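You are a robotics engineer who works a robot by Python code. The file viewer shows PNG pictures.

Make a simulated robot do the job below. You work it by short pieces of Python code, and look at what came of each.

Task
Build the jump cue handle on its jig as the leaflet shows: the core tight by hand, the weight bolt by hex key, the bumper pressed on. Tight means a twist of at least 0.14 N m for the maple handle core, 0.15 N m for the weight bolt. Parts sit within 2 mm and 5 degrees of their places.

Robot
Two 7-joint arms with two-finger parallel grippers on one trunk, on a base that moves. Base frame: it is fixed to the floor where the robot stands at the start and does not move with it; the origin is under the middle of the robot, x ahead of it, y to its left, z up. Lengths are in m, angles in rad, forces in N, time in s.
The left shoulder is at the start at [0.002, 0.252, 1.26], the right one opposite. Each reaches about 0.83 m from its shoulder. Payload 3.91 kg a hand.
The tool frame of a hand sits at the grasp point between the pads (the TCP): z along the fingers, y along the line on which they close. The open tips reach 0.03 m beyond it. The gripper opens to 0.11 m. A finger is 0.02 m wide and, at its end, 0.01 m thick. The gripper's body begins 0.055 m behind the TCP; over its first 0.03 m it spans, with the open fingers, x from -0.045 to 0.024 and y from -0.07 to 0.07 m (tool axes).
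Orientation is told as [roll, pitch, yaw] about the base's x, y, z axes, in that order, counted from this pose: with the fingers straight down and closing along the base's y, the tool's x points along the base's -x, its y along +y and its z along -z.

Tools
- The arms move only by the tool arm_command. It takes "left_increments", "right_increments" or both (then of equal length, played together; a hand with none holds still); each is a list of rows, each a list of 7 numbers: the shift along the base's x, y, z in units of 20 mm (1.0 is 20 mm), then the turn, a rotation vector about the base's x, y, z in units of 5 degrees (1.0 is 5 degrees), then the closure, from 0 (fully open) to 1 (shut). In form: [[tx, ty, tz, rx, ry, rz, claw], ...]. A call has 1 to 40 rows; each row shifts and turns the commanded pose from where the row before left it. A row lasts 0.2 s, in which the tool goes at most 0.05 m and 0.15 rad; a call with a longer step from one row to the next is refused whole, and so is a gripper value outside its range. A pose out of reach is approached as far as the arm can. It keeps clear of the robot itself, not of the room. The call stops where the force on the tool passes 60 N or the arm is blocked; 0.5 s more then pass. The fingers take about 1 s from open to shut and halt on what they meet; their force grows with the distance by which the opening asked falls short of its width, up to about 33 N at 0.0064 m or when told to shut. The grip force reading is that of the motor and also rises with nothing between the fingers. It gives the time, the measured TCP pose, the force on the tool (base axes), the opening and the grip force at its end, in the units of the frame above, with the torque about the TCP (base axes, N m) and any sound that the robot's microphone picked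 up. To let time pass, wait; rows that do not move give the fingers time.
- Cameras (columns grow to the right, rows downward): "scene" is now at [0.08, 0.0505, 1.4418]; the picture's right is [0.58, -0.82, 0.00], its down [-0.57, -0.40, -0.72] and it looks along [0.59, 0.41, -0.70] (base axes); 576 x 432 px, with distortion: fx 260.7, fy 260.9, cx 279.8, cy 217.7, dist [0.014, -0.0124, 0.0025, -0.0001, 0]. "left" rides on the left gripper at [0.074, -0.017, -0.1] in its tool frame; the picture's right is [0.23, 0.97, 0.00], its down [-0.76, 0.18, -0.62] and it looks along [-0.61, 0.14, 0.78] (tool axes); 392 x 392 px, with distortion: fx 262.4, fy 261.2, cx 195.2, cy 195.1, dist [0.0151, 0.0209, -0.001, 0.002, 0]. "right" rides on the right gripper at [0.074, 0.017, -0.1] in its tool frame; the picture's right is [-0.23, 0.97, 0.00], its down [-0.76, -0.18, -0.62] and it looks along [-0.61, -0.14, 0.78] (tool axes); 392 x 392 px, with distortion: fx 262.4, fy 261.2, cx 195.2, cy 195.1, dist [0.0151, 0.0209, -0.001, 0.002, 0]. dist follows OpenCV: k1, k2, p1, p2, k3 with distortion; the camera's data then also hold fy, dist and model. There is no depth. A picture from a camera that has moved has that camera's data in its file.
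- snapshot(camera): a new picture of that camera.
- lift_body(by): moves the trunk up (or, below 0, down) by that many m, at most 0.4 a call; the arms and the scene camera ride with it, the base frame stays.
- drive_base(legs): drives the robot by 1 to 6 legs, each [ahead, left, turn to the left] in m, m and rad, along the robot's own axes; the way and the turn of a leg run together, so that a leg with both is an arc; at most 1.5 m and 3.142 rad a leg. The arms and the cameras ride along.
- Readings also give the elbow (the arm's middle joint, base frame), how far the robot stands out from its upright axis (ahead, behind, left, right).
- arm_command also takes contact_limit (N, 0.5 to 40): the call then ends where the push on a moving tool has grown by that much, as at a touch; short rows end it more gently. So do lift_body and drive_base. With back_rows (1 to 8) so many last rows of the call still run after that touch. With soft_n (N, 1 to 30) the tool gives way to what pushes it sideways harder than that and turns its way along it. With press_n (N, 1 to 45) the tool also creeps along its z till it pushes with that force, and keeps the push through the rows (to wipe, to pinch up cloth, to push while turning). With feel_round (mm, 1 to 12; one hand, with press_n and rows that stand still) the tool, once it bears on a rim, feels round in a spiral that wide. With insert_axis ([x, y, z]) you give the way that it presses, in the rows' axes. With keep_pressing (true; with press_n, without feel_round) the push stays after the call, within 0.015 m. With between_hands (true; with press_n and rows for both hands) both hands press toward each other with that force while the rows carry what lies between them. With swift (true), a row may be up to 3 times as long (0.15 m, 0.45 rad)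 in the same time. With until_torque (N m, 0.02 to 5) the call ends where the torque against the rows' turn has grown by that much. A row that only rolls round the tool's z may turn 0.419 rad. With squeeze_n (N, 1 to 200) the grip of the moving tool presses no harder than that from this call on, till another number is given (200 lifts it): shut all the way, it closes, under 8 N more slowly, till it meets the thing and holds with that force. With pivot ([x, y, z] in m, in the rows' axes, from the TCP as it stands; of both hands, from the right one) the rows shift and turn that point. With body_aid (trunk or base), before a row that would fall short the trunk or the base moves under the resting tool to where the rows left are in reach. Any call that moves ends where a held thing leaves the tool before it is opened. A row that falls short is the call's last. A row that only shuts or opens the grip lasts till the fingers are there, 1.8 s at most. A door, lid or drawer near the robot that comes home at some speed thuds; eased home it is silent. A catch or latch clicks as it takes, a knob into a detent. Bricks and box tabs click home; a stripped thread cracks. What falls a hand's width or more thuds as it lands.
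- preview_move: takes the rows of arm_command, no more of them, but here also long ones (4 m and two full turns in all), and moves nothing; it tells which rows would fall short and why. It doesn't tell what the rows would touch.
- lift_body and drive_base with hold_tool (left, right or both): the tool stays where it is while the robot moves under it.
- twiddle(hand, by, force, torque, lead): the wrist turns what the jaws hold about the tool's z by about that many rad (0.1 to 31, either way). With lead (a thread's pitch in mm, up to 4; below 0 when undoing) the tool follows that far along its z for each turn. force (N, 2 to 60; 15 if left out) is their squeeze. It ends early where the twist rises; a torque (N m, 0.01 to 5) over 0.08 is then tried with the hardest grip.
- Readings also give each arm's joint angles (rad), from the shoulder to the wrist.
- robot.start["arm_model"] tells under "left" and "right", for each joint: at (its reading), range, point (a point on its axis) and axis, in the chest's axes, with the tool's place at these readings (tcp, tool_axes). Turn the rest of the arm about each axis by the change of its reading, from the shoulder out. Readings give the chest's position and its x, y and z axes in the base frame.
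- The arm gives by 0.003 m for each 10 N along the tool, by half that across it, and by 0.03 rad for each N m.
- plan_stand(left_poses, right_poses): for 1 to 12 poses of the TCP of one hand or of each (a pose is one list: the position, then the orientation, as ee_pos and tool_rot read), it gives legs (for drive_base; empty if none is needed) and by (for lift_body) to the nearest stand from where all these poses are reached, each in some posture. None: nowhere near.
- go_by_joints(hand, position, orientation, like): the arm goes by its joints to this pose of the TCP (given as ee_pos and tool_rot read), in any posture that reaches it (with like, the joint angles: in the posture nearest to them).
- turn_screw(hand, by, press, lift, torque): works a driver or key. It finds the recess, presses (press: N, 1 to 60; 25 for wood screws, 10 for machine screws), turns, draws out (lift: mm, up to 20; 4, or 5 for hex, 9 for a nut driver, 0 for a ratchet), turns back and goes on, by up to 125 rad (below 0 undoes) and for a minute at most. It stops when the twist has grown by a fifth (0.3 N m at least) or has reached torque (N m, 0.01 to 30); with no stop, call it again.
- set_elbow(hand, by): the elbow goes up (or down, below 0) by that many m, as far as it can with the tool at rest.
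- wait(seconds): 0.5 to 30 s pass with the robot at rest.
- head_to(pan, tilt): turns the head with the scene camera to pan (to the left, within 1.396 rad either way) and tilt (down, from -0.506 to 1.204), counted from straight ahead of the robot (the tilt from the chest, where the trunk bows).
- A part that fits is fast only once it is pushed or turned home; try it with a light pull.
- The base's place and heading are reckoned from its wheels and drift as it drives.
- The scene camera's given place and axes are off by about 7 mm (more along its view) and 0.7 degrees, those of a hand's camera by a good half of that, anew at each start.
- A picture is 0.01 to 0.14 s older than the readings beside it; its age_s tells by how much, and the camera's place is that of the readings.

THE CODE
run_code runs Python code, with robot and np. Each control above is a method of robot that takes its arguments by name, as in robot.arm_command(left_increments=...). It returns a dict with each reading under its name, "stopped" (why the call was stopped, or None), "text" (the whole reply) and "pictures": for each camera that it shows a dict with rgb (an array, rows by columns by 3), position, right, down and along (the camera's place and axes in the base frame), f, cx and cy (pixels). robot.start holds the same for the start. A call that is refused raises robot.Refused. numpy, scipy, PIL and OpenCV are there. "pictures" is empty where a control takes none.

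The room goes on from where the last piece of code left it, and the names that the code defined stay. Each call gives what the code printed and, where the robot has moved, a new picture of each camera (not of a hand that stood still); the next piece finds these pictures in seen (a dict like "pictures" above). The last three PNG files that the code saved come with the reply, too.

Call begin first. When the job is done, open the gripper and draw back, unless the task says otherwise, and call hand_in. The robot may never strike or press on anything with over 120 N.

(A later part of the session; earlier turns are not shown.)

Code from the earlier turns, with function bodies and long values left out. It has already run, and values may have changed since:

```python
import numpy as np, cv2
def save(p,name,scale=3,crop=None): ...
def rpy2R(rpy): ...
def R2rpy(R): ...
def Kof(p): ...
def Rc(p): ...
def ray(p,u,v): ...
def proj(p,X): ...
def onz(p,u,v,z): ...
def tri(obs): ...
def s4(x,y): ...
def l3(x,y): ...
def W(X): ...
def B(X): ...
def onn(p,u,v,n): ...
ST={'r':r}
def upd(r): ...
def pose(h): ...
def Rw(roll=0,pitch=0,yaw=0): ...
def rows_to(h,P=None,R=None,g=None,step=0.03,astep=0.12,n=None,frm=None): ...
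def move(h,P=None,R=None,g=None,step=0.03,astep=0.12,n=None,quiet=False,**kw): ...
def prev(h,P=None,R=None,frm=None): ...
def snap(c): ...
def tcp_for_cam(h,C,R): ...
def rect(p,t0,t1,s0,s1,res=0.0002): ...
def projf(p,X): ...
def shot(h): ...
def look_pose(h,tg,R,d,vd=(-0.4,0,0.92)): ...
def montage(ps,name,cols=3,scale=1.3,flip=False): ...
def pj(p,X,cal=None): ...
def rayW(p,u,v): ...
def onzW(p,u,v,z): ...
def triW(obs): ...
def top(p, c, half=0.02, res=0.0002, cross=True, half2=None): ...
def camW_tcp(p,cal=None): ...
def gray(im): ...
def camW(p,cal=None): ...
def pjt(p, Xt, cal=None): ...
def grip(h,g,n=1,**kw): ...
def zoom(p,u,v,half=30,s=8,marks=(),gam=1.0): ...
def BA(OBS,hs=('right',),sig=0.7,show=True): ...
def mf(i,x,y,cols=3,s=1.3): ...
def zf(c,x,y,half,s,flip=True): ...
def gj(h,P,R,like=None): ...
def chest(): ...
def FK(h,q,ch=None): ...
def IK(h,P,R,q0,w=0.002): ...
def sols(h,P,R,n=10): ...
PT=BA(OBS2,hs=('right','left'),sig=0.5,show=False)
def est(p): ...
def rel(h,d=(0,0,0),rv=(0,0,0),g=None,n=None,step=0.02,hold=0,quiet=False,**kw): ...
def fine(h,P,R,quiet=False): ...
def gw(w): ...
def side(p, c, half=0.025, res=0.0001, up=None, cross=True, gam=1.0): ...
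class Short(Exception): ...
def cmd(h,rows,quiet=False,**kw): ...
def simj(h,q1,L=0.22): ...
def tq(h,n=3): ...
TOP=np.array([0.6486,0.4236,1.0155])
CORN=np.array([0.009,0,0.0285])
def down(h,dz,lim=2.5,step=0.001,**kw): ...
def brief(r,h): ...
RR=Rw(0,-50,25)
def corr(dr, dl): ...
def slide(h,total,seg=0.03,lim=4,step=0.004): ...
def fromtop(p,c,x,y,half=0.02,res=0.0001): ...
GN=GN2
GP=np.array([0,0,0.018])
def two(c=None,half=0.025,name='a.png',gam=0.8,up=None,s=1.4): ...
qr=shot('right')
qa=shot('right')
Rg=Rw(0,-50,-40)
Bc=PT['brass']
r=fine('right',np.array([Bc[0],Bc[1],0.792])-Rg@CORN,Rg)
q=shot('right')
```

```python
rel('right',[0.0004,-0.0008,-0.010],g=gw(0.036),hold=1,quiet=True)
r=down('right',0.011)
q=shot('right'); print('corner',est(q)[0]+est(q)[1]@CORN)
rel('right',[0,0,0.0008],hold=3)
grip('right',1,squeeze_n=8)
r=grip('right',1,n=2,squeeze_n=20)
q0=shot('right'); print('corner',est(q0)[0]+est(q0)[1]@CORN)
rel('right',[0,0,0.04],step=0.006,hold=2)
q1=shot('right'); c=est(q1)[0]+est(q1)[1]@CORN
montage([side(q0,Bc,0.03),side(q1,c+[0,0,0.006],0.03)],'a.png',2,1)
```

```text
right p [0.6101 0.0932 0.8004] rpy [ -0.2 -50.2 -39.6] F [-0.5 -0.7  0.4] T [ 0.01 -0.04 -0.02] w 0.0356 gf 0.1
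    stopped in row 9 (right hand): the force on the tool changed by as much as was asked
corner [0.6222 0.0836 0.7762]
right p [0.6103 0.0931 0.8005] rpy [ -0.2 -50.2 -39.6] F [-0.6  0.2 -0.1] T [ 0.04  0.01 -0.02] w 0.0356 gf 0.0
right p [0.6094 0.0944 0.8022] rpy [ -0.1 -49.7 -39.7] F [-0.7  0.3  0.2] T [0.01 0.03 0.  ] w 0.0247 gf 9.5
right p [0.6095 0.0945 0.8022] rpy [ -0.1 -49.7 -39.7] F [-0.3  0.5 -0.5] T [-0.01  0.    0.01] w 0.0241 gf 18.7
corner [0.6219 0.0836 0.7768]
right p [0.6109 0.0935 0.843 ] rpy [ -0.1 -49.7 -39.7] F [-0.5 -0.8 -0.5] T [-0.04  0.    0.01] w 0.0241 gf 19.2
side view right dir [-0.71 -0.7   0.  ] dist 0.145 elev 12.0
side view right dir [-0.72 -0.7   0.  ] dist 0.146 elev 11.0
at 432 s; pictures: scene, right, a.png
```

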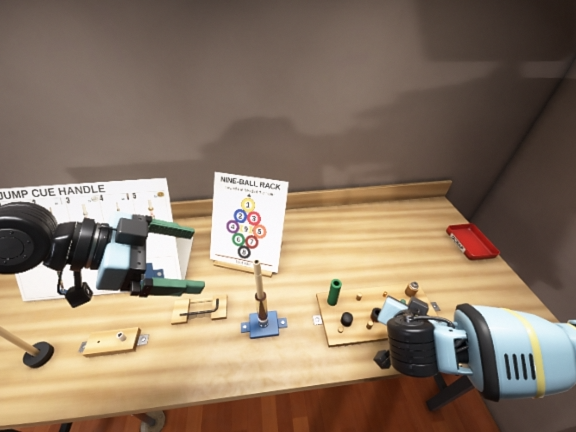

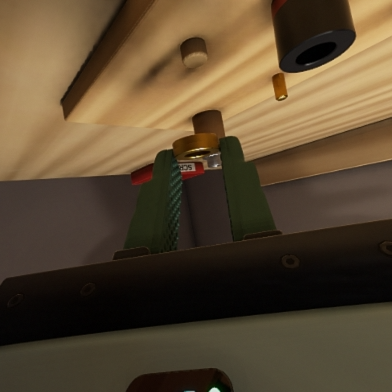

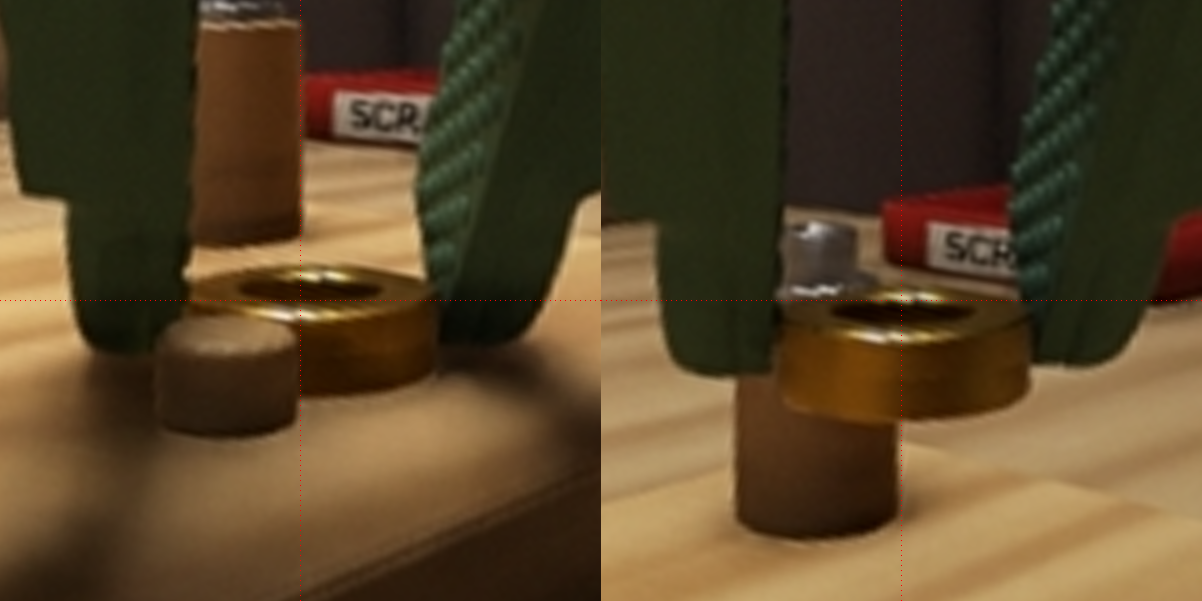

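```python
r=move('right',[0.61,0.12,0.91],Rw(0,-50,-30),quiet=True)
r=move('right',[0.615,0.27,0.96],Rw(0,-50,10)); print(r['right_joint angles'])
r=move('right',[0.62,0.34,1.07],RR); print(r['right_joint angles'])
r=move('right',TOP+[0,0,0.02]-RR@CORN,RR,quiet=True)
r=fine('right',TOP+[0,0,0.008]-RR@CORN,RR); print(r['right_joint angles'])
qr,ql=two(TOP+[0,0,0.005],up=0.018)
```

```text
right p [0.6149 0.2704 0.96  ] rpy [  0.  -50.1  10. ] F [-0.3 -0.3  0.9] T [-0.02  0.01 -0.04] w 0.0241 gf 17.8
[1.464, 0.84, -1.667, 2.419, 0.208, -1.429, 1.522]
right p [0.621  0.34   1.0697] rpy [  0.4 -49.8  24.6] F [-0.5 -0.1 -0.1] T [ 0.03 -0.    0.  ] w 0.0241 gf 18.7
[1.712, 0.716, -1.496, 2.426, 0.632, -1.384, 1.321]
right p [0.6337 0.4166 1.0476] rpy [ -0.1 -50.1  25.4] F [-0.5  0.6  0.6] T [-0.04  0.05 -0.03] w 0.0241 gf 19.0
[1.686, 0.449, -1.539, 2.248, 0.548, -1.443, 1.374]
est [0.6343 0.4168 1.0472] [  0.03 -50.14  25.34]
side view right dir [ 0.33 -0.94  0.  ] dist 0.147 elev 13.0
side view right dir [-0.97 -0.25  0.  ] dist 0.253 elev 10.0
at 439 s; pictures: scene, right, a.png
```

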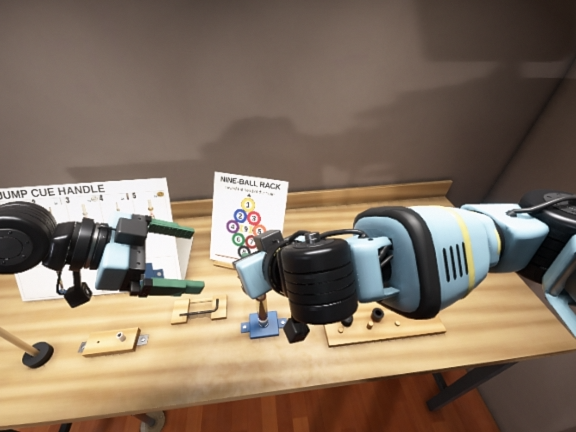

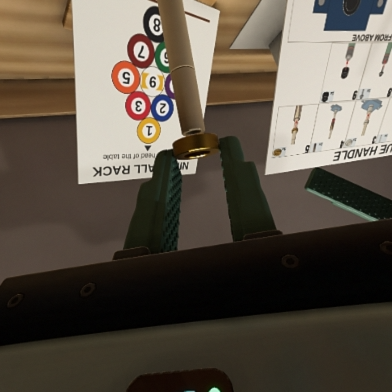

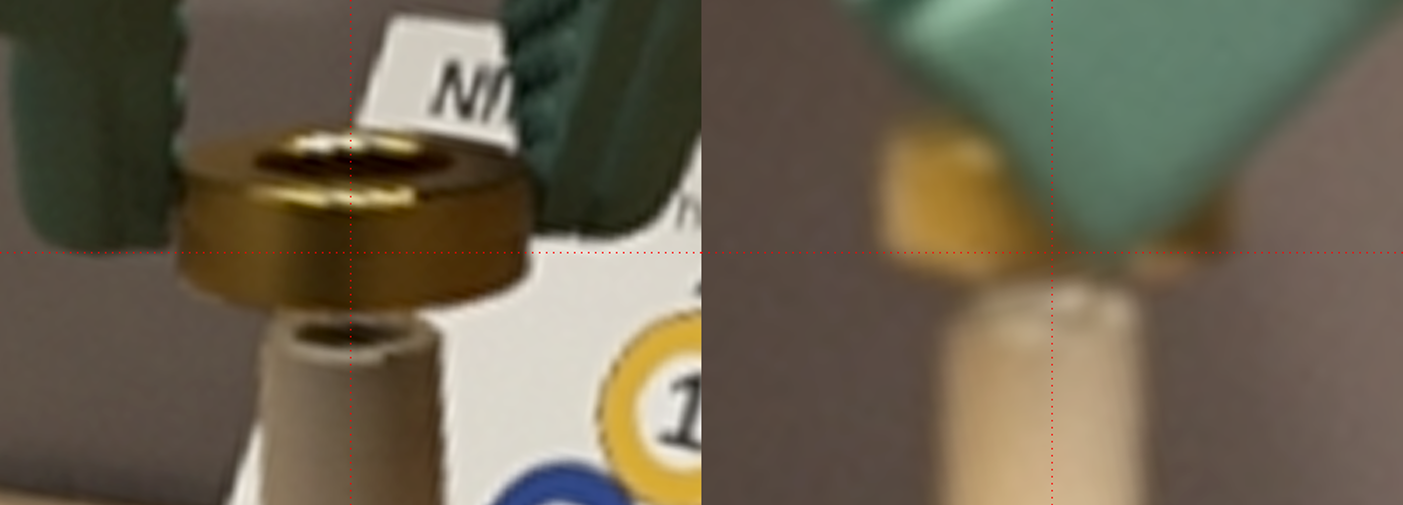

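```python
rel('right',corr(-0.1,-0.9)+[0,0,-0.002],hold=3)
qr,ql=two(TOP+[0,0,0.005],up=0.018)
```

```text
corr [0.0008 0.0004]
right p [0.6342 0.417  1.0468] rpy [ -0.1 -50.1  25.4] F [ 0.3 -0.  -0.9] T [-0.01 -0.02  0.03] w 0.0241 gf 18.5
est [0.6349 0.4176 1.0461] [ -0.01 -50.22  25.37]
side view right dir [ 0.32 -0.95  0.  ] dist 0.146 elev 13.0
side view right dir [-0.97 -0.25  0.  ] dist 0.253 elev 10.0
at 440 s; pictures: scene, a.png
```

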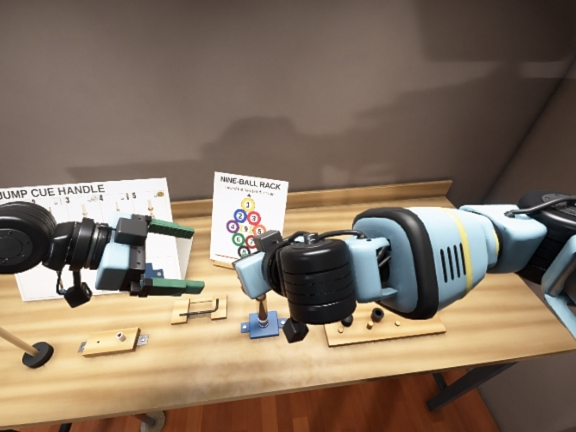

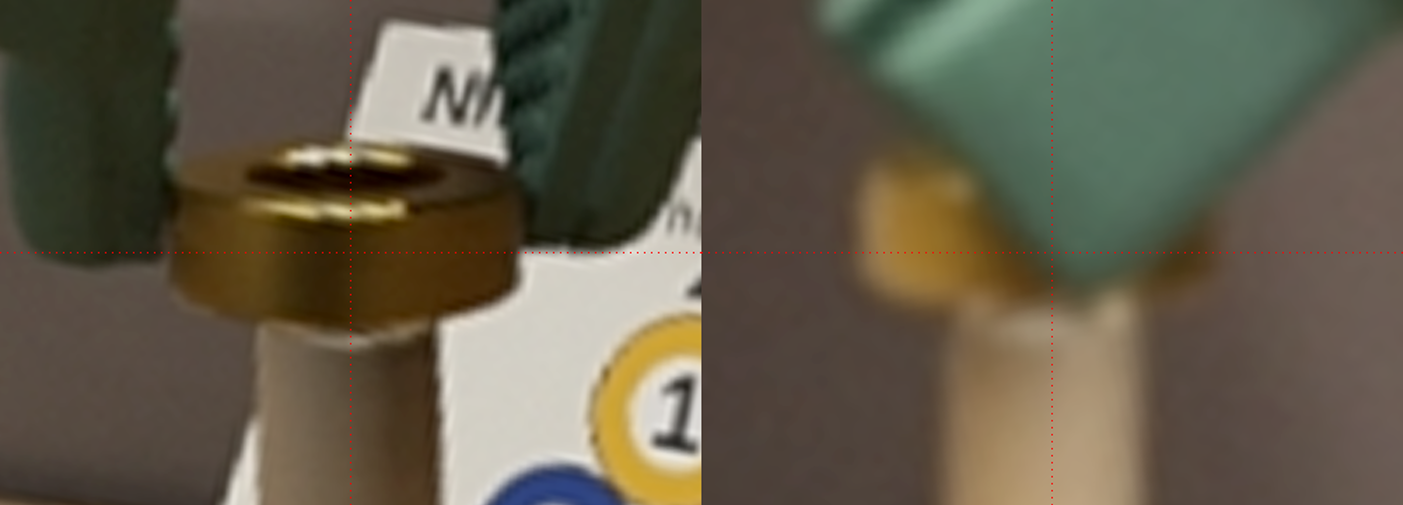

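```python
r=down('right',0.012,lim=2.5); brief(r,'right')
if not r['stopped']:
    r=slide('right',0.10)
    if not r['stopped']:
        r=down('right',0.014,lim=4)
qr=shot('right'); montage([side(qr,[TOP[0],TOP[1],0.897],0.03,gam=0.8)],'a.png',1,1)
```

```text
right p [0.6337 0.4172 1.0347] rpy [ -0.1 -50.1  25.4] F [-1.   1.1 -0.4] T [-0.   -0.03 -0.01] w 0.0241 gf 18.9
   [0.6334 0.4159 1.0031] F [ 2.1 -0.3  0.7] w 0.0241 elbow [0.54 0.05 1.13]
   [0.635  0.4166 0.9734] F [0.2 0.3 0.2] w 0.0241 elbow [0.53 0.05 1.11]
   [0.6359 0.4179 0.9424] F [ 0.8  0.1 -0.9] w 0.0241 elbow [0.52 0.05 1.1 ]
   [0.636  0.4169 0.9319] F [-0.6  0.3 -0.1] w 0.0241 elbow [0.52 0.05 1.09]
right p [0.6339 0.4171 0.9258] rpy [ -0.1 -50.1  25.4] F [-0.1 -0.5  0.7] T [0.05 0.01 0.01] w 0.0241 gf 18.4
    stopped in row 10 (right hand): the force on the tool changed by as much as was asked
side view right dir [ 0.33 -0.95  0.  ] dist 0.147 elev 14.0
at 454 s; pictures: scene, right, a.png
```

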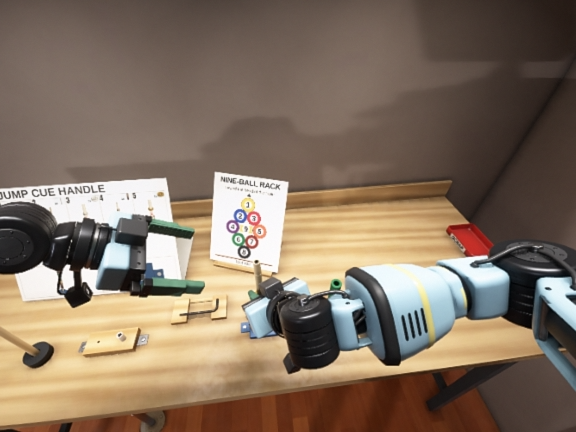

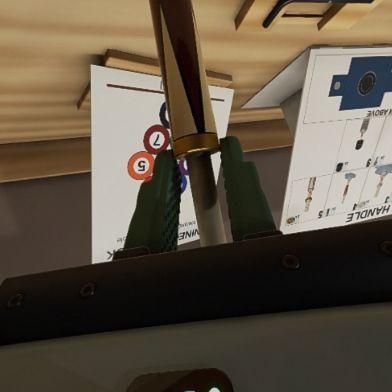

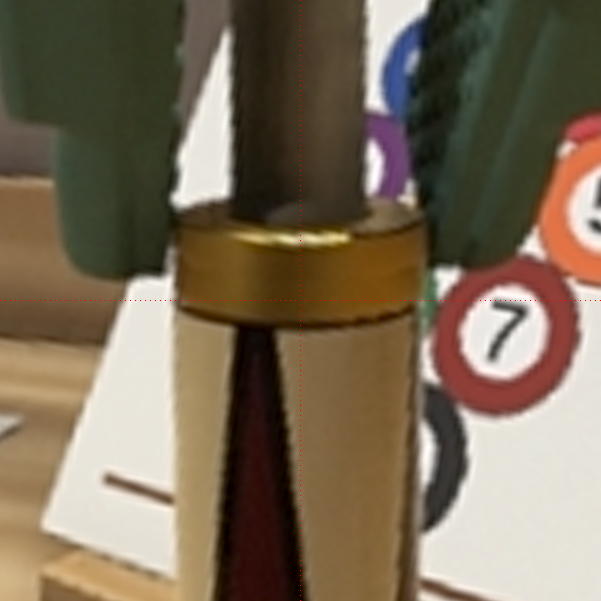

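```python
grip('right',gw(0.045),quiet=True)
rel('right',[-0.045*0.906,-0.045*0.423,0.0],hold=1,quiet=True)
move('right',[0.59,0.30,0.92],RR,quiet=True)
G=np.array([GN[0],GN[1],0.835])
move('right',G-RR@GP-0.06*RR[:,2],RR,quiet=True)
move('right',G-RR@GP-0.02*RR[:,2],RR,quiet=True)
fine('right',G-RR@GP,RR)
q=shot('right'); print(est(q)[0]+est(q)[1]@GP, np.degrees(R2rpy(est(q)[1])))
montage([side(q,G-[0,0,0.015],0.03,up=0.052,res=0.00012,gam=0.8)],'a.png',1,1)
```

```text
right p [0.6716 0.2367 0.846 ] rpy [ -0.3 -50.1  25. ] F [-0.1  0.1  0.8] T [ 0.    0.   -0.02] w 0.0453 gf 0.1
[0.6843 0.2427 0.8348] [ -0.1576 -50.118   24.8354]
side view right dir [ 0.32 -0.95  0.  ] dist 0.147 elev 13.0
at 460 s; pictures: scene, right, a.png
```

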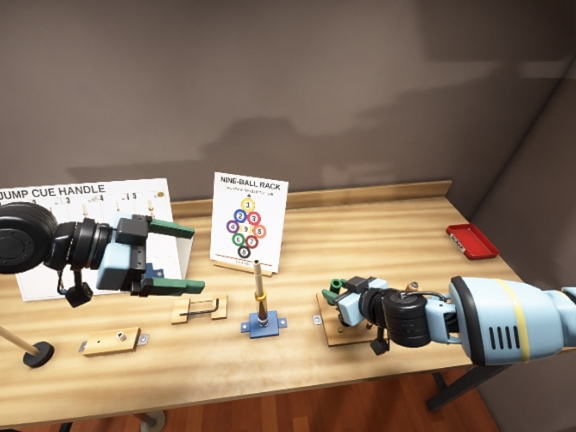

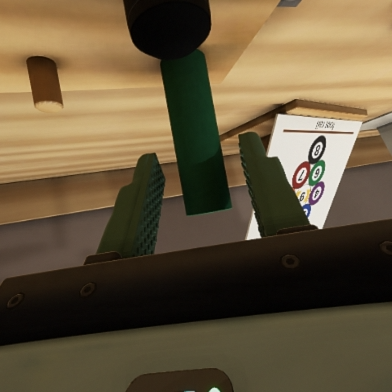

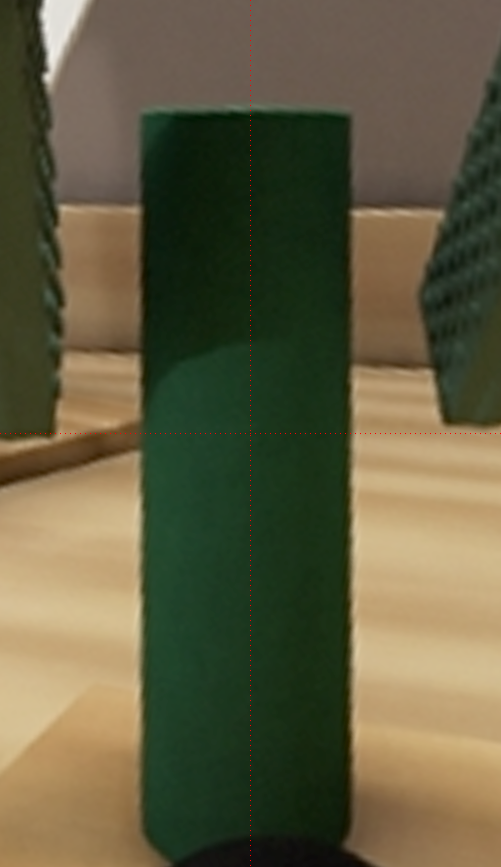

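```python
rel('right',[0.0014,0.0010,0.0],g=gw(0.033),hold=2,quiet=True)
grip('right',1,squeeze_n=8)
r=grip('right',1,n=2,squeeze_n=20)
q0=shot('right'); g0=est(q0)[0]+est(q0)[1]@GP; print(g0,np.degrees(R2rpy(est(q0)[1])))
r=rel('right',[0,0,0.08],step=0.005,contact_limit=6,hold=2)
assert not r['stopped']
hb=g0[2]-0.7745
r=move('right',[0.645,0.31,1.03],RR,quiet=True)
r=move('right',[0.635,0.35,1.115],RR,quiet=True)
r=move('right',TOP+[0,0,hb+0.018]-RR@GP,RR,quiet=True)
r=fine('right',TOP+[0,0,hb+0.006]-RR@GP,RR); print(r['right_joint angles'])
qr,ql=two(TOP+[0,0,0.015],up=0.035)
```

```text
right p [0.6738 0.2382 0.8465] rpy [  0.1 -49.7  24.8] F [-0.2  0.5  0.1] T [-0.02 -0.   -0.01] w 0.0247 gf 8.8
right p [0.6738 0.2382 0.8465] rpy [  0.1 -49.7  24.8] F [-0.2  0.1  0.7] T [ 0.01 -0.01  0.03] w 0.0243 gf 18.8
[0.687  0.2443 0.8347] [  0.2294 -49.7202  24.7401]
right p [0.6739 0.2382 0.9282] rpy [  0.1 -49.7  24.8] F [-0.2  0.2 -0.2] T [-0.01  0.01  0.  ] w 0.0243 gf 19.0
right p [0.6356 0.4187 1.0928] rpy [ -0.3 -50.1  25.1] F [ 0.9 -0.3 -0.4] T [-0.01  0.    0.02] w 0.0243 gf 18.4
[1.943, 0.438, -1.625, 2.248, 0.728, -1.382, 1.485]
est [0.636  0.4182 1.093 ] [ -0.26 -50.11  25.15]
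side view right dir [ 0.32 -0.95  0.  ] dist 0.157 elev 26.0
side view right dir [-0.97 -0.25  0.  ] dist 0.251 elev 8.0
at 471 s; pictures: scene, right, a.png
```

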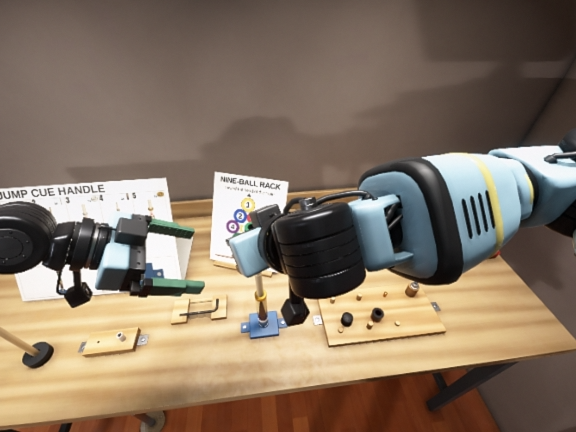

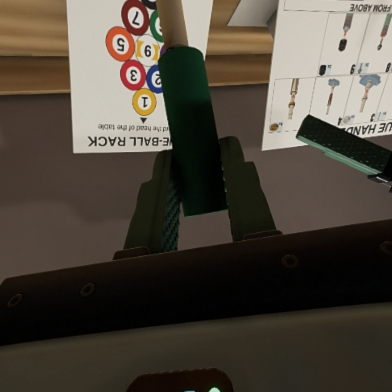

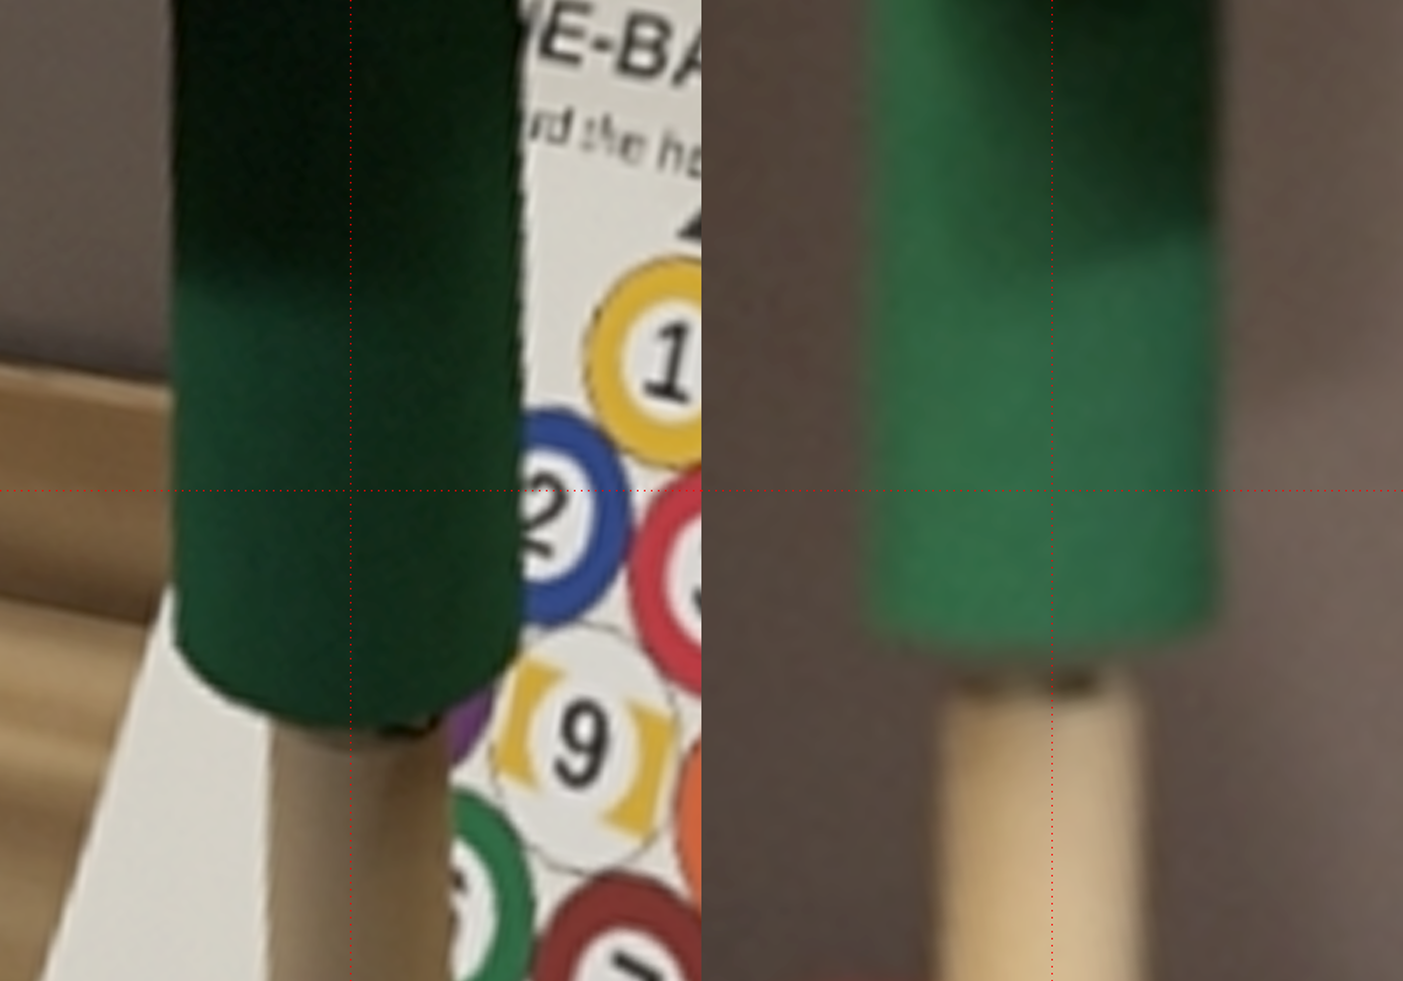

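```python
rel('right',corr(0.8,0.0)+[0,0,-0.001],hold=3)
qr,ql=two(TOP+[0,0,0.005],up=0.018,name='b.png')
r=down('right',0.012,lim=2.5); brief(r,'right')
if not r['stopped']:
    r=slide('right',0.092)
    if not r['stopped']:
        r=down('right',0.015,lim=4)
qr=shot('right'); montage([side(qr,[TOP[0],TOP[1],0.91],0.03,gam=0.8)],'a.png',1,1)
```

```text
corr [ 0.0002 -0.0008]
right p [0.635  0.4179 1.092 ] rpy [ -0.2 -50.1  25.1] F [ 0.9 -0.5 -0.4] T [-0.02  0.02 -0.02] w 0.0243 gf 18.4
est [0.6357 0.4174 1.0922] [ -0.1  -50.07  25.07]
side view right dir [ 0.32 -0.95  0.  ] dist 0.162 elev 29.0
side view right dir [-0.97 -0.25  0.  ] dist 0.252 elev 10.0
right p [0.6364 0.4187 1.0803] rpy [ -0.2 -50.1  25.1] F [-0.9  1.2  0. ] T [ 0.02 -0.02 -0.03] w 0.0243 gf 18.6
   [0.6356 0.4177 1.0503] F [1.1 0.2 0.7] w 0.0243 elbow [0.55 0.05 1.21]
   [0.6353 0.4176 1.0208] F [1.6 0.4 1.6] w 0.0243 elbow [0.55 0.05 1.18]
   [0.6357 0.4174 0.9893] F [ 0.1 -0.8  0. ] w 0.0243 elbow [0.54 0.05 1.16]
   [0.6368 0.4191 0.9871] F [ 0.  -0.2 -1. ] w 0.0243 elbow [0.55 0.06 1.17]
right p [0.6352 0.4173 0.9785] rpy [ -0.2 -50.   25. ] F [ 1.  -0.1  1.2] T [-0.   -0.01 -0.02] w 0.0243 gf 18.4
    stopped in row 12 (right hand): the force on the tool changed by as much as was asked
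side view right dir [ 0.32 -0.95  0.  ] dist 0.161 elev 28.0
at 487 s; pictures: scene, right, b.png, a.png
```

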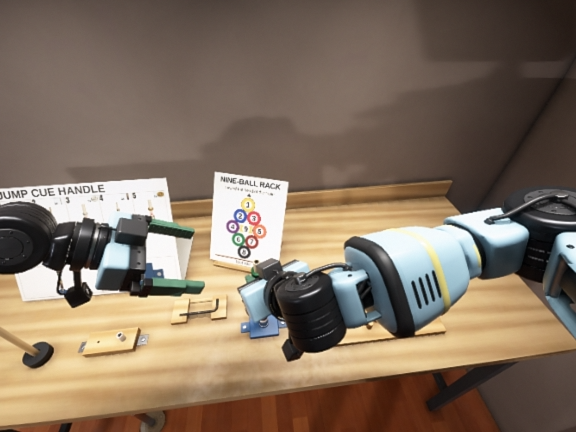

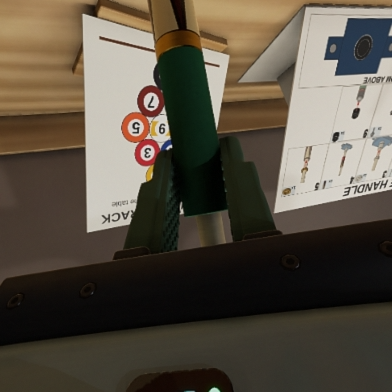

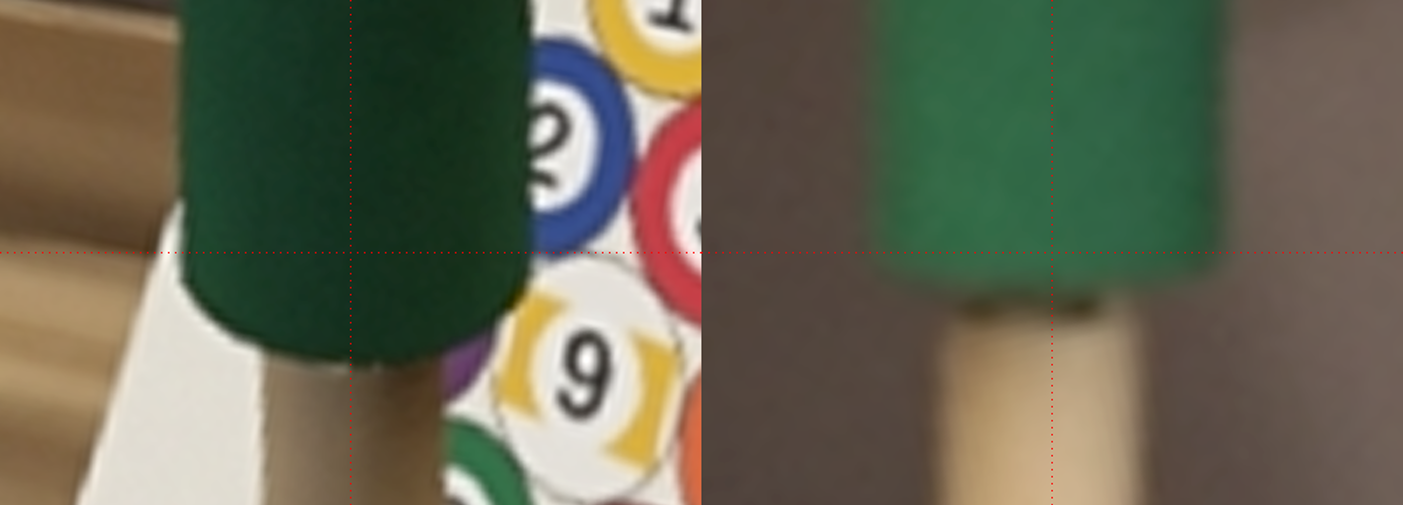

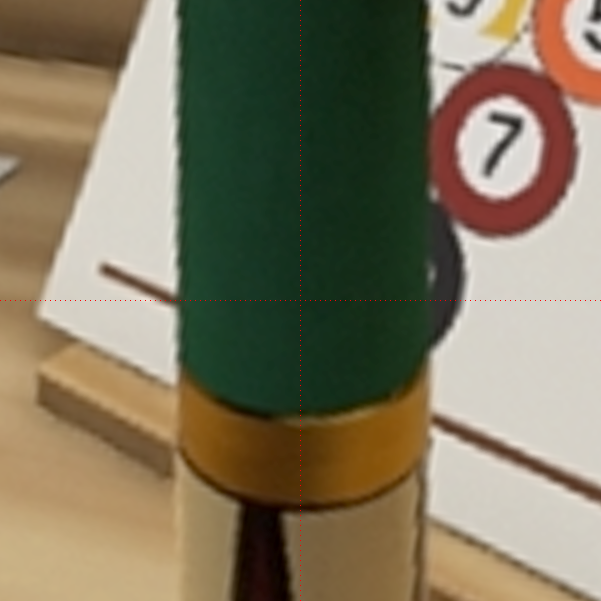

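```python
grip('right',gw(0.045),quiet=True)
rel('right',[-0.045*0.906,-0.045*0.423,0.0],hold=1,quiet=True)
qa=shot('right'); ql=shot('left')
move('right',[0.59,0.30,0.96],Rw(0,-40,10),quiet=True)
Cc=PT['cap']; Rg=Rw(0,0,-30)
r=move('right',[Cc[0],Cc[1],0.88],Rg); print(r['right_joint angles'])
r=fine('right',[Cc[0],Cc[1],0.838],Rg)
q=shot('right'); print(est(q)[0])
montage([side(qa,[TOP[0],TOP[1],0.995],0.03,gam=0.8),top(q,Cc,0.03,0.0001)],'a.png',2,1)
```

```text
right p [0.6321 0.1477 0.8793] rpy [  0.2   0.3 -30.1] F [ 0.5 -0.3  0.7] T [-0.02  0.01 -0.03] w 0.0455 gf 0.0
[1.623, 0.932, -1.695, 1.881, 1.325, -1.307, 1.518]
right p [0.634  0.1484 0.8381] rpy [ -0.2   0.  -29.7] F [0.2 0.2 0.3] T [ 0.02 -0.01  0.01] w 0.0455 gf 0.0
[0.6338 0.1489 0.8378]
side view right dir [ 0.35 -0.94  0.  ] dist 0.187 elev -3.0
at 493 s; pictures: scene, right, a.png
```

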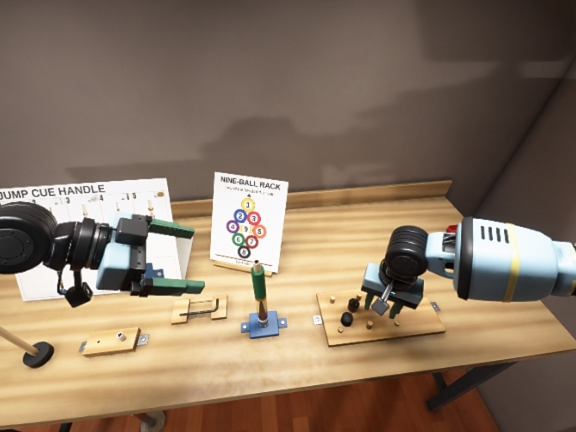

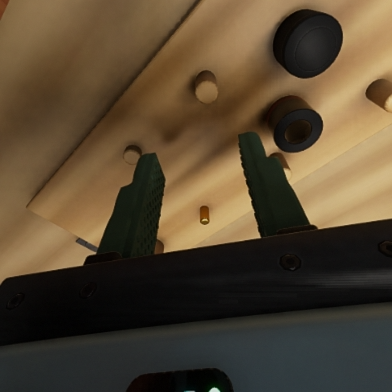

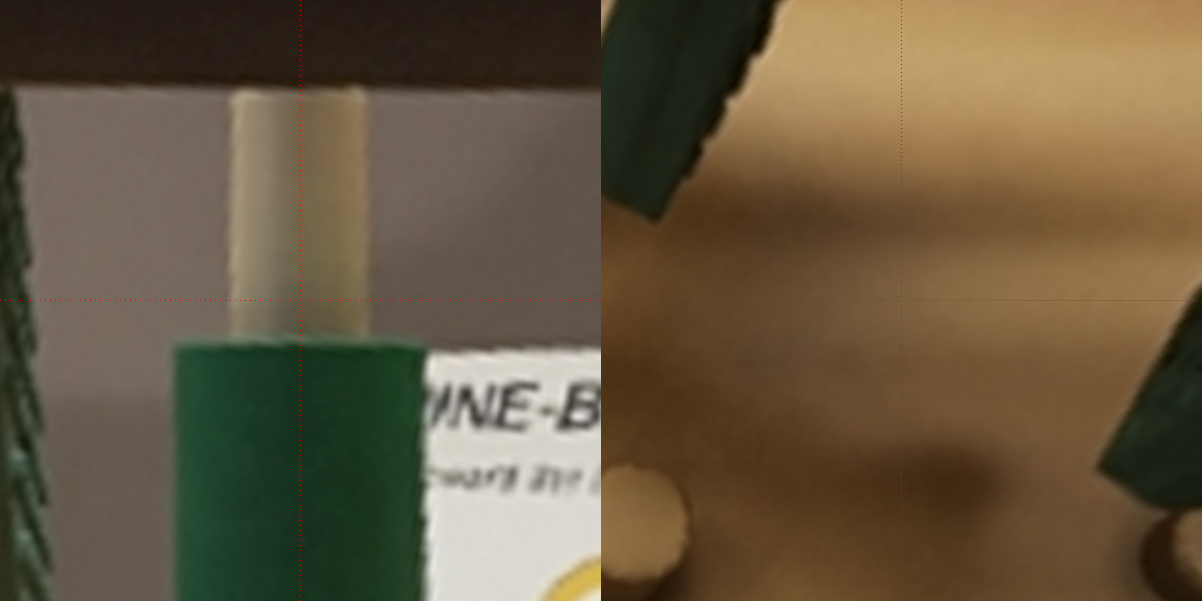

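```python
print(ST['r']['text'][-300:])
c1=onzW(q,298,131,0.799); print(c1, 'bumper',onzW(q,310,45,0.799))
move('right',[0.62,0.17,0.89],Rw(0,0,-30))
CV=[q]
for P,R in [([0.64,0.19,0.87],Rw(0,-5,0)),([0.625,0.16,0.85],Rw(0,-40,35))]:
    r=move('right',P,R,g=0); CV.append(shot('right'))
montage(CV,'a.png',3,1.3,flip=True)
montage([top(p,c1,0.025,0.0001) for p in CV],'b.png',3,1)
```

```text
1, -4.538]
trunk travel left (down, up): [-0.468, 0.046]
robot x, y, heading: [0.0367, 0.4575, 0.358]
stands out: [0.51, 0.28, 0.598, 0.563]
chest position: [0.054, 0.4666, 1.2197]
chest axes: [[0.8947, 0.3316, -0.2992], [-0.3476, 0.9377, 0.0], [0.2806, 0.104, 0.9542]]
head pan, tilt: [-0.099, 0.75]
[0.6631 0.1981 0.799 ] bumper [0.6283 0.2232 0.799 ]
right p [0.6196 0.1689 0.8903] rpy [  0.1  -0.2 -30.2] F [ 0.2 -0.2 -0.1] T [-0.03 -0.01 -0.03] w 0.0455 gf 0.1
right p [0.641  0.1899 0.8687] rpy [ 0.1 -4.9  0.1] F [-0.9  0.3  0. ] T [ 0.02 -0.01  0.  ] w 0.1099 gf 0.0
right p [0.6244 0.1603 0.8511] rpy [  0.  -40.1  35.1] F [ 0.2 -0.2 -0.3] T [-0.01 -0.04  0.  ] w 0.1099 gf 0.0
at 498 s; pictures: scene, right, a.png, b.png
```

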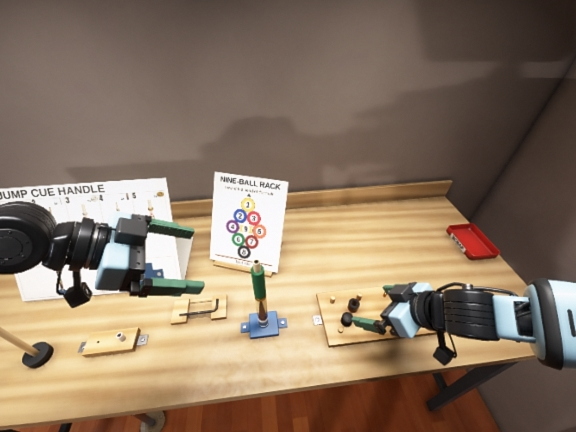

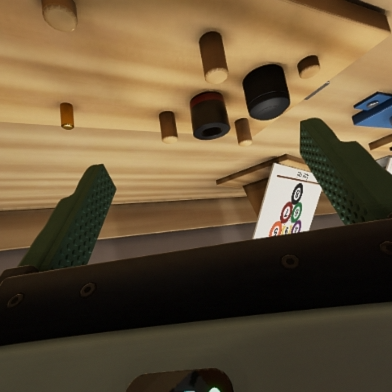

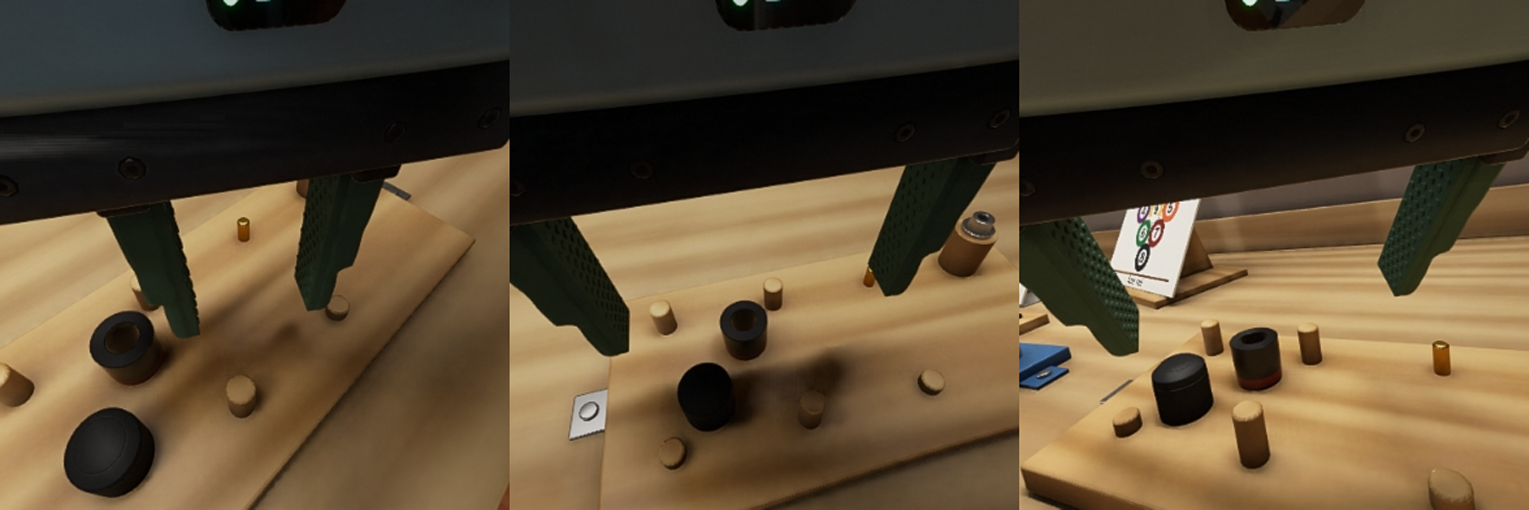

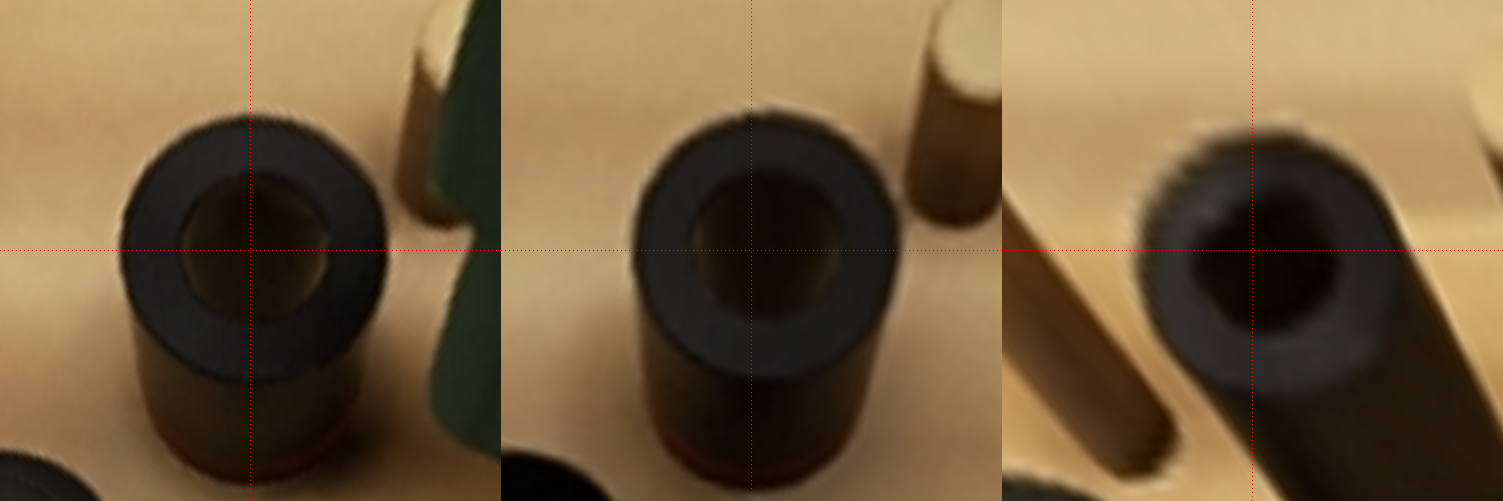

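```python
Cc,e=triW([fromtop(p,c1,*xy,half=0.025) for p,xy in zip(CV,[(254,248),(265,245),(265,258)])]); print(Cc,e)
Rg=Rw(0,0,-44)
move('right',[0.63,0.18,0.89],Rw(0,-20,10),g=gw(0.045),quiet=True)
move('right',[Cc[0],Cc[1],0.87],Rg,quiet=True)
r=fine('right',[Cc[0],Cc[1],0.836],Rg)
q=shot('right'); print(est(q)[0])
montage([top(q,Cc,0.03,0.0001)],'a.png',1,1)
```

```text
[0.6637 0.1972 0.7985] [0.48, 0.67, 0.26]
right p [0.6652 0.1968 0.8365] rpy [  0.1  -0.2 -43.9] F [-0.4  0.  -0.7] T [ 0.02 -0.01 -0.02] w 0.045 gf 0.0
[0.6648 0.1975 0.8363]
at 502 s; pictures: scene, right, a.png
```

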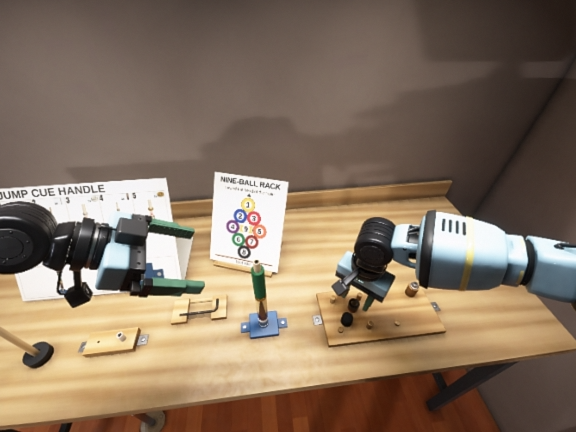

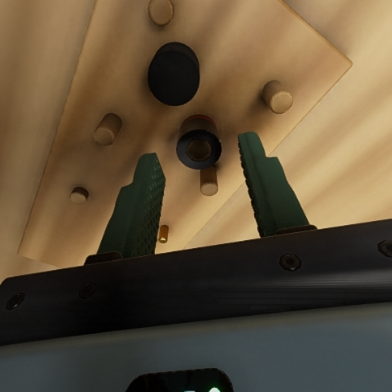

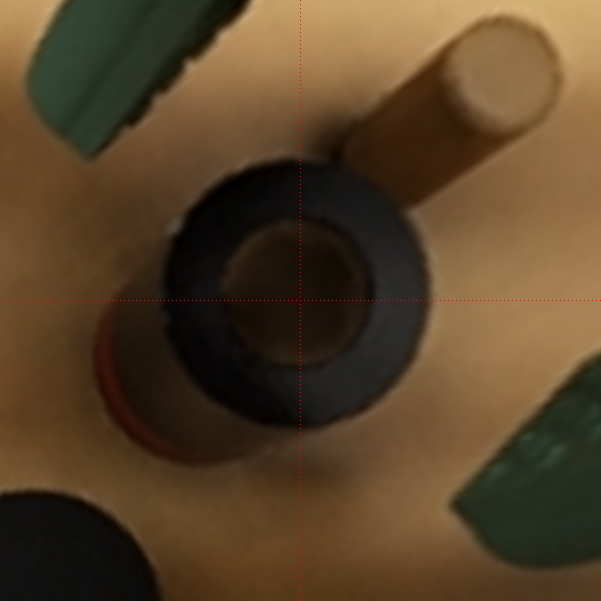

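```python
rel('right',[-0.0004,0,-0.023],g=gw(0.036),step=0.004,hold=2,contact_limit=4)
grip('right',1,squeeze_n=8)
r=grip('right',1,n=2,squeeze_n=20)
q0=shot('right'); g0=est(q0)[0]; print(g0,np.degrees(R2rpy(est(q0)[1]))); hb=g0[2]-0.7745
r=rel('right',[0,0,0.07],step=0.01)
RV=Rw(0,0,20)
r=move('right',[0.64,0.33,1.0],Rw(0,0,0)); print(r['right_joint angles'])
r=move('right',[0.645,0.36,1.08],RV); print(r['right_joint angles'])
r=move('right',TOP+[0,0,hb+0.018],RV,quiet=True)
r=fine('right',TOP+[0,0,hb+0.005],RV); print(r['right_joint angles'])
qr,ql=two(TOP+[0,0,0.01],up=0.03)
```

```text
right p [0.6613 0.1966 0.814 ] rpy [ -0.1   0.1 -43.9] F [ 0.4 -0.1 -0.1] T [-0.    0.02 -0.01] w 0.0356 gf 0.0
right p [0.6623 0.1963 0.8132] rpy [ -0.1   0.1 -43.9] F [ 0.2 -0.2  0. ] T [-0.02  0.01 -0.02] w 0.0267 gf 8.1
right p [0.6623 0.1963 0.8132] rpy [ -0.1   0.1 -43.9] F [0.2 0.2 0.1] T [-0.01  0.07  0.  ] w 0.0261 gf 18.7
[0.6625 0.1966 0.8129] [ -0.0895   0.1066 -43.9425]
right p [0.6628 0.198  0.8847] rpy [ -0.1   0.1 -43.9] F [-0.6 -0.7 -0.4] T [ 0.    0.   -0.01] w 0.0261 gf 18.5
right p [0.6385 0.3281 0.9999] rpy [0.3 0.2 0.3] F [-0.2 -0.6 -0.5] T [-0.   -0.01 -0.01] w 0.0261 gf 18.6
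[1.777, 0.49, -1.522, 1.831, 1.491, -1.59, 1.332]
right p [0.6447 0.3616 1.0795] rpy [-0.1  0.  19.5] F [ 0.6 -1.2 -0.6] T [ 0.01 -0.    0.  ] w 0.0259 gf 18.6
[1.909, 0.379, -1.447, 1.733, 1.623, -1.702, 1.018]
right p [0.648  0.4232 1.0605] rpy [-0.1 -0.1 20. ] F [-0.1  0.6  0.1] T [ 0.04  0.01 -0.03] w 0.0259 gf 18.3
[1.892, 0.202, -1.487, 1.595, 1.588, -1.66, 1.042]
est [0.6482 0.4235 1.0602] [-0.09 -0.08 20.01]
side view right dir [ 0.15 -0.99  0.  ] dist 0.157 elev 60.0
side view right dir [-0.97 -0.25  0.  ] dist 0.252 elev 9.0
at 513 s; pictures: scene, right, a.png
```

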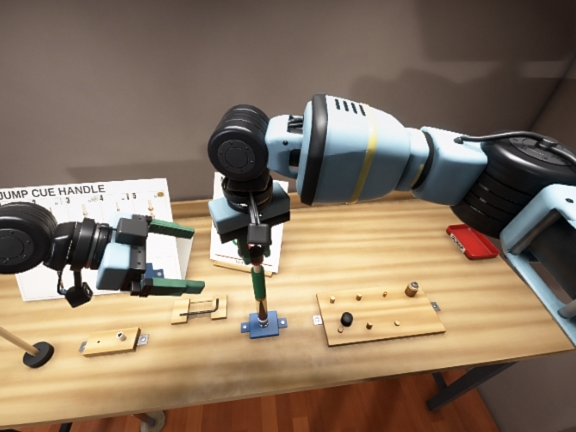

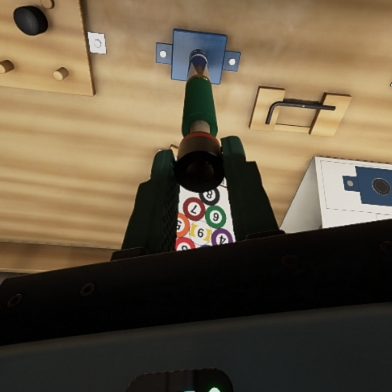

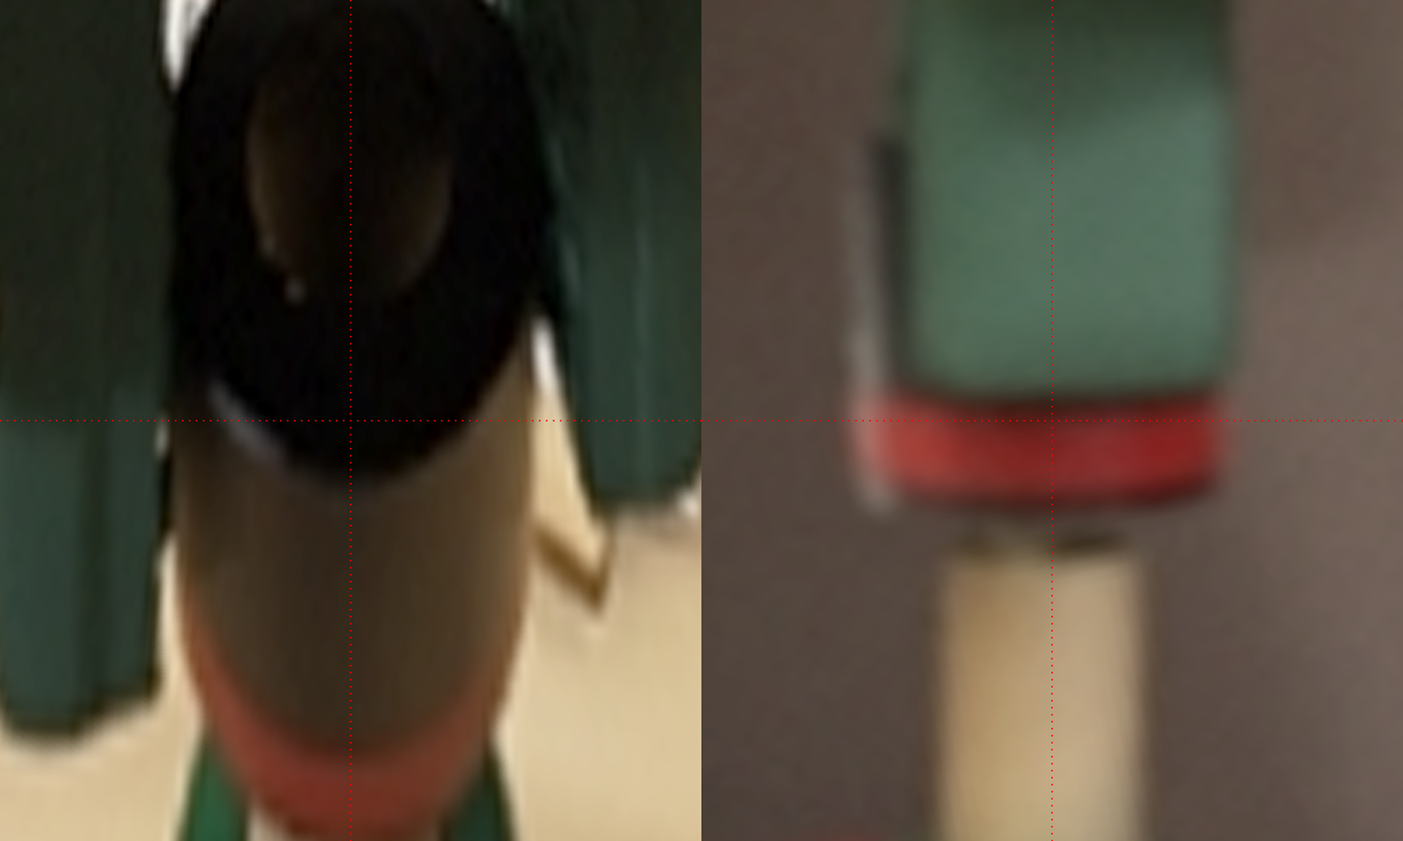

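```python
rel('right',corr(-0.5,0.2)+[0,0,-0.001],hold=3)
r=down('right',0.010,lim=2.5); brief(r,'right')
if not r['stopped']:
    r=down('right',0.024,lim=4)
r=upd(robot.wait(seconds=0.5)); brief(r,'right')
qr,ql=two(TOP+[0,0,-0.015],up=0.03)
```

```text
corr [-0.0003  0.0005]
right p [0.6485 0.4234 1.0587] rpy [-0.1 -0.1 20. ] F [-0.5 -0.2  0.7] T [-0.01 -0.02  0.01] w 0.0259 gf 18.2
right p [0.6482 0.4243 1.0499] rpy [-0.1 -0.1 20. ] F [ 0.7 -0.4  0.4] T [-0.01 -0.02 -0.01] w 0.0259 gf 18.5
right p [0.6487 0.4216 1.0306] rpy [-0.1 -0.1 20. ] F [ 0.2 -0.5 -0.3] T [ 0.03 -0.02 -0.01] w 0.0259 gf 18.2
    stopped in row 21 (right hand): the force on the tool changed by as much as was asked
right p [0.6488 0.4216 1.0306] rpy [-0.1 -0.1 20. ] F [-0.3 -0.4 -0.1] T [-0.02 -0.02  0.01] w 0.0259 gf 18.3
est [0.6489 0.4229 1.0305] [-0.07 -0.1  20.01]
side view right dir [ 0.16 -0.99  0.  ] dist 0.153 elev 60.0
side view right dir [-0.97 -0.25  0.  ] dist 0.257 elev 14.0
at 521 s; pictures: scene, right, a.png
```

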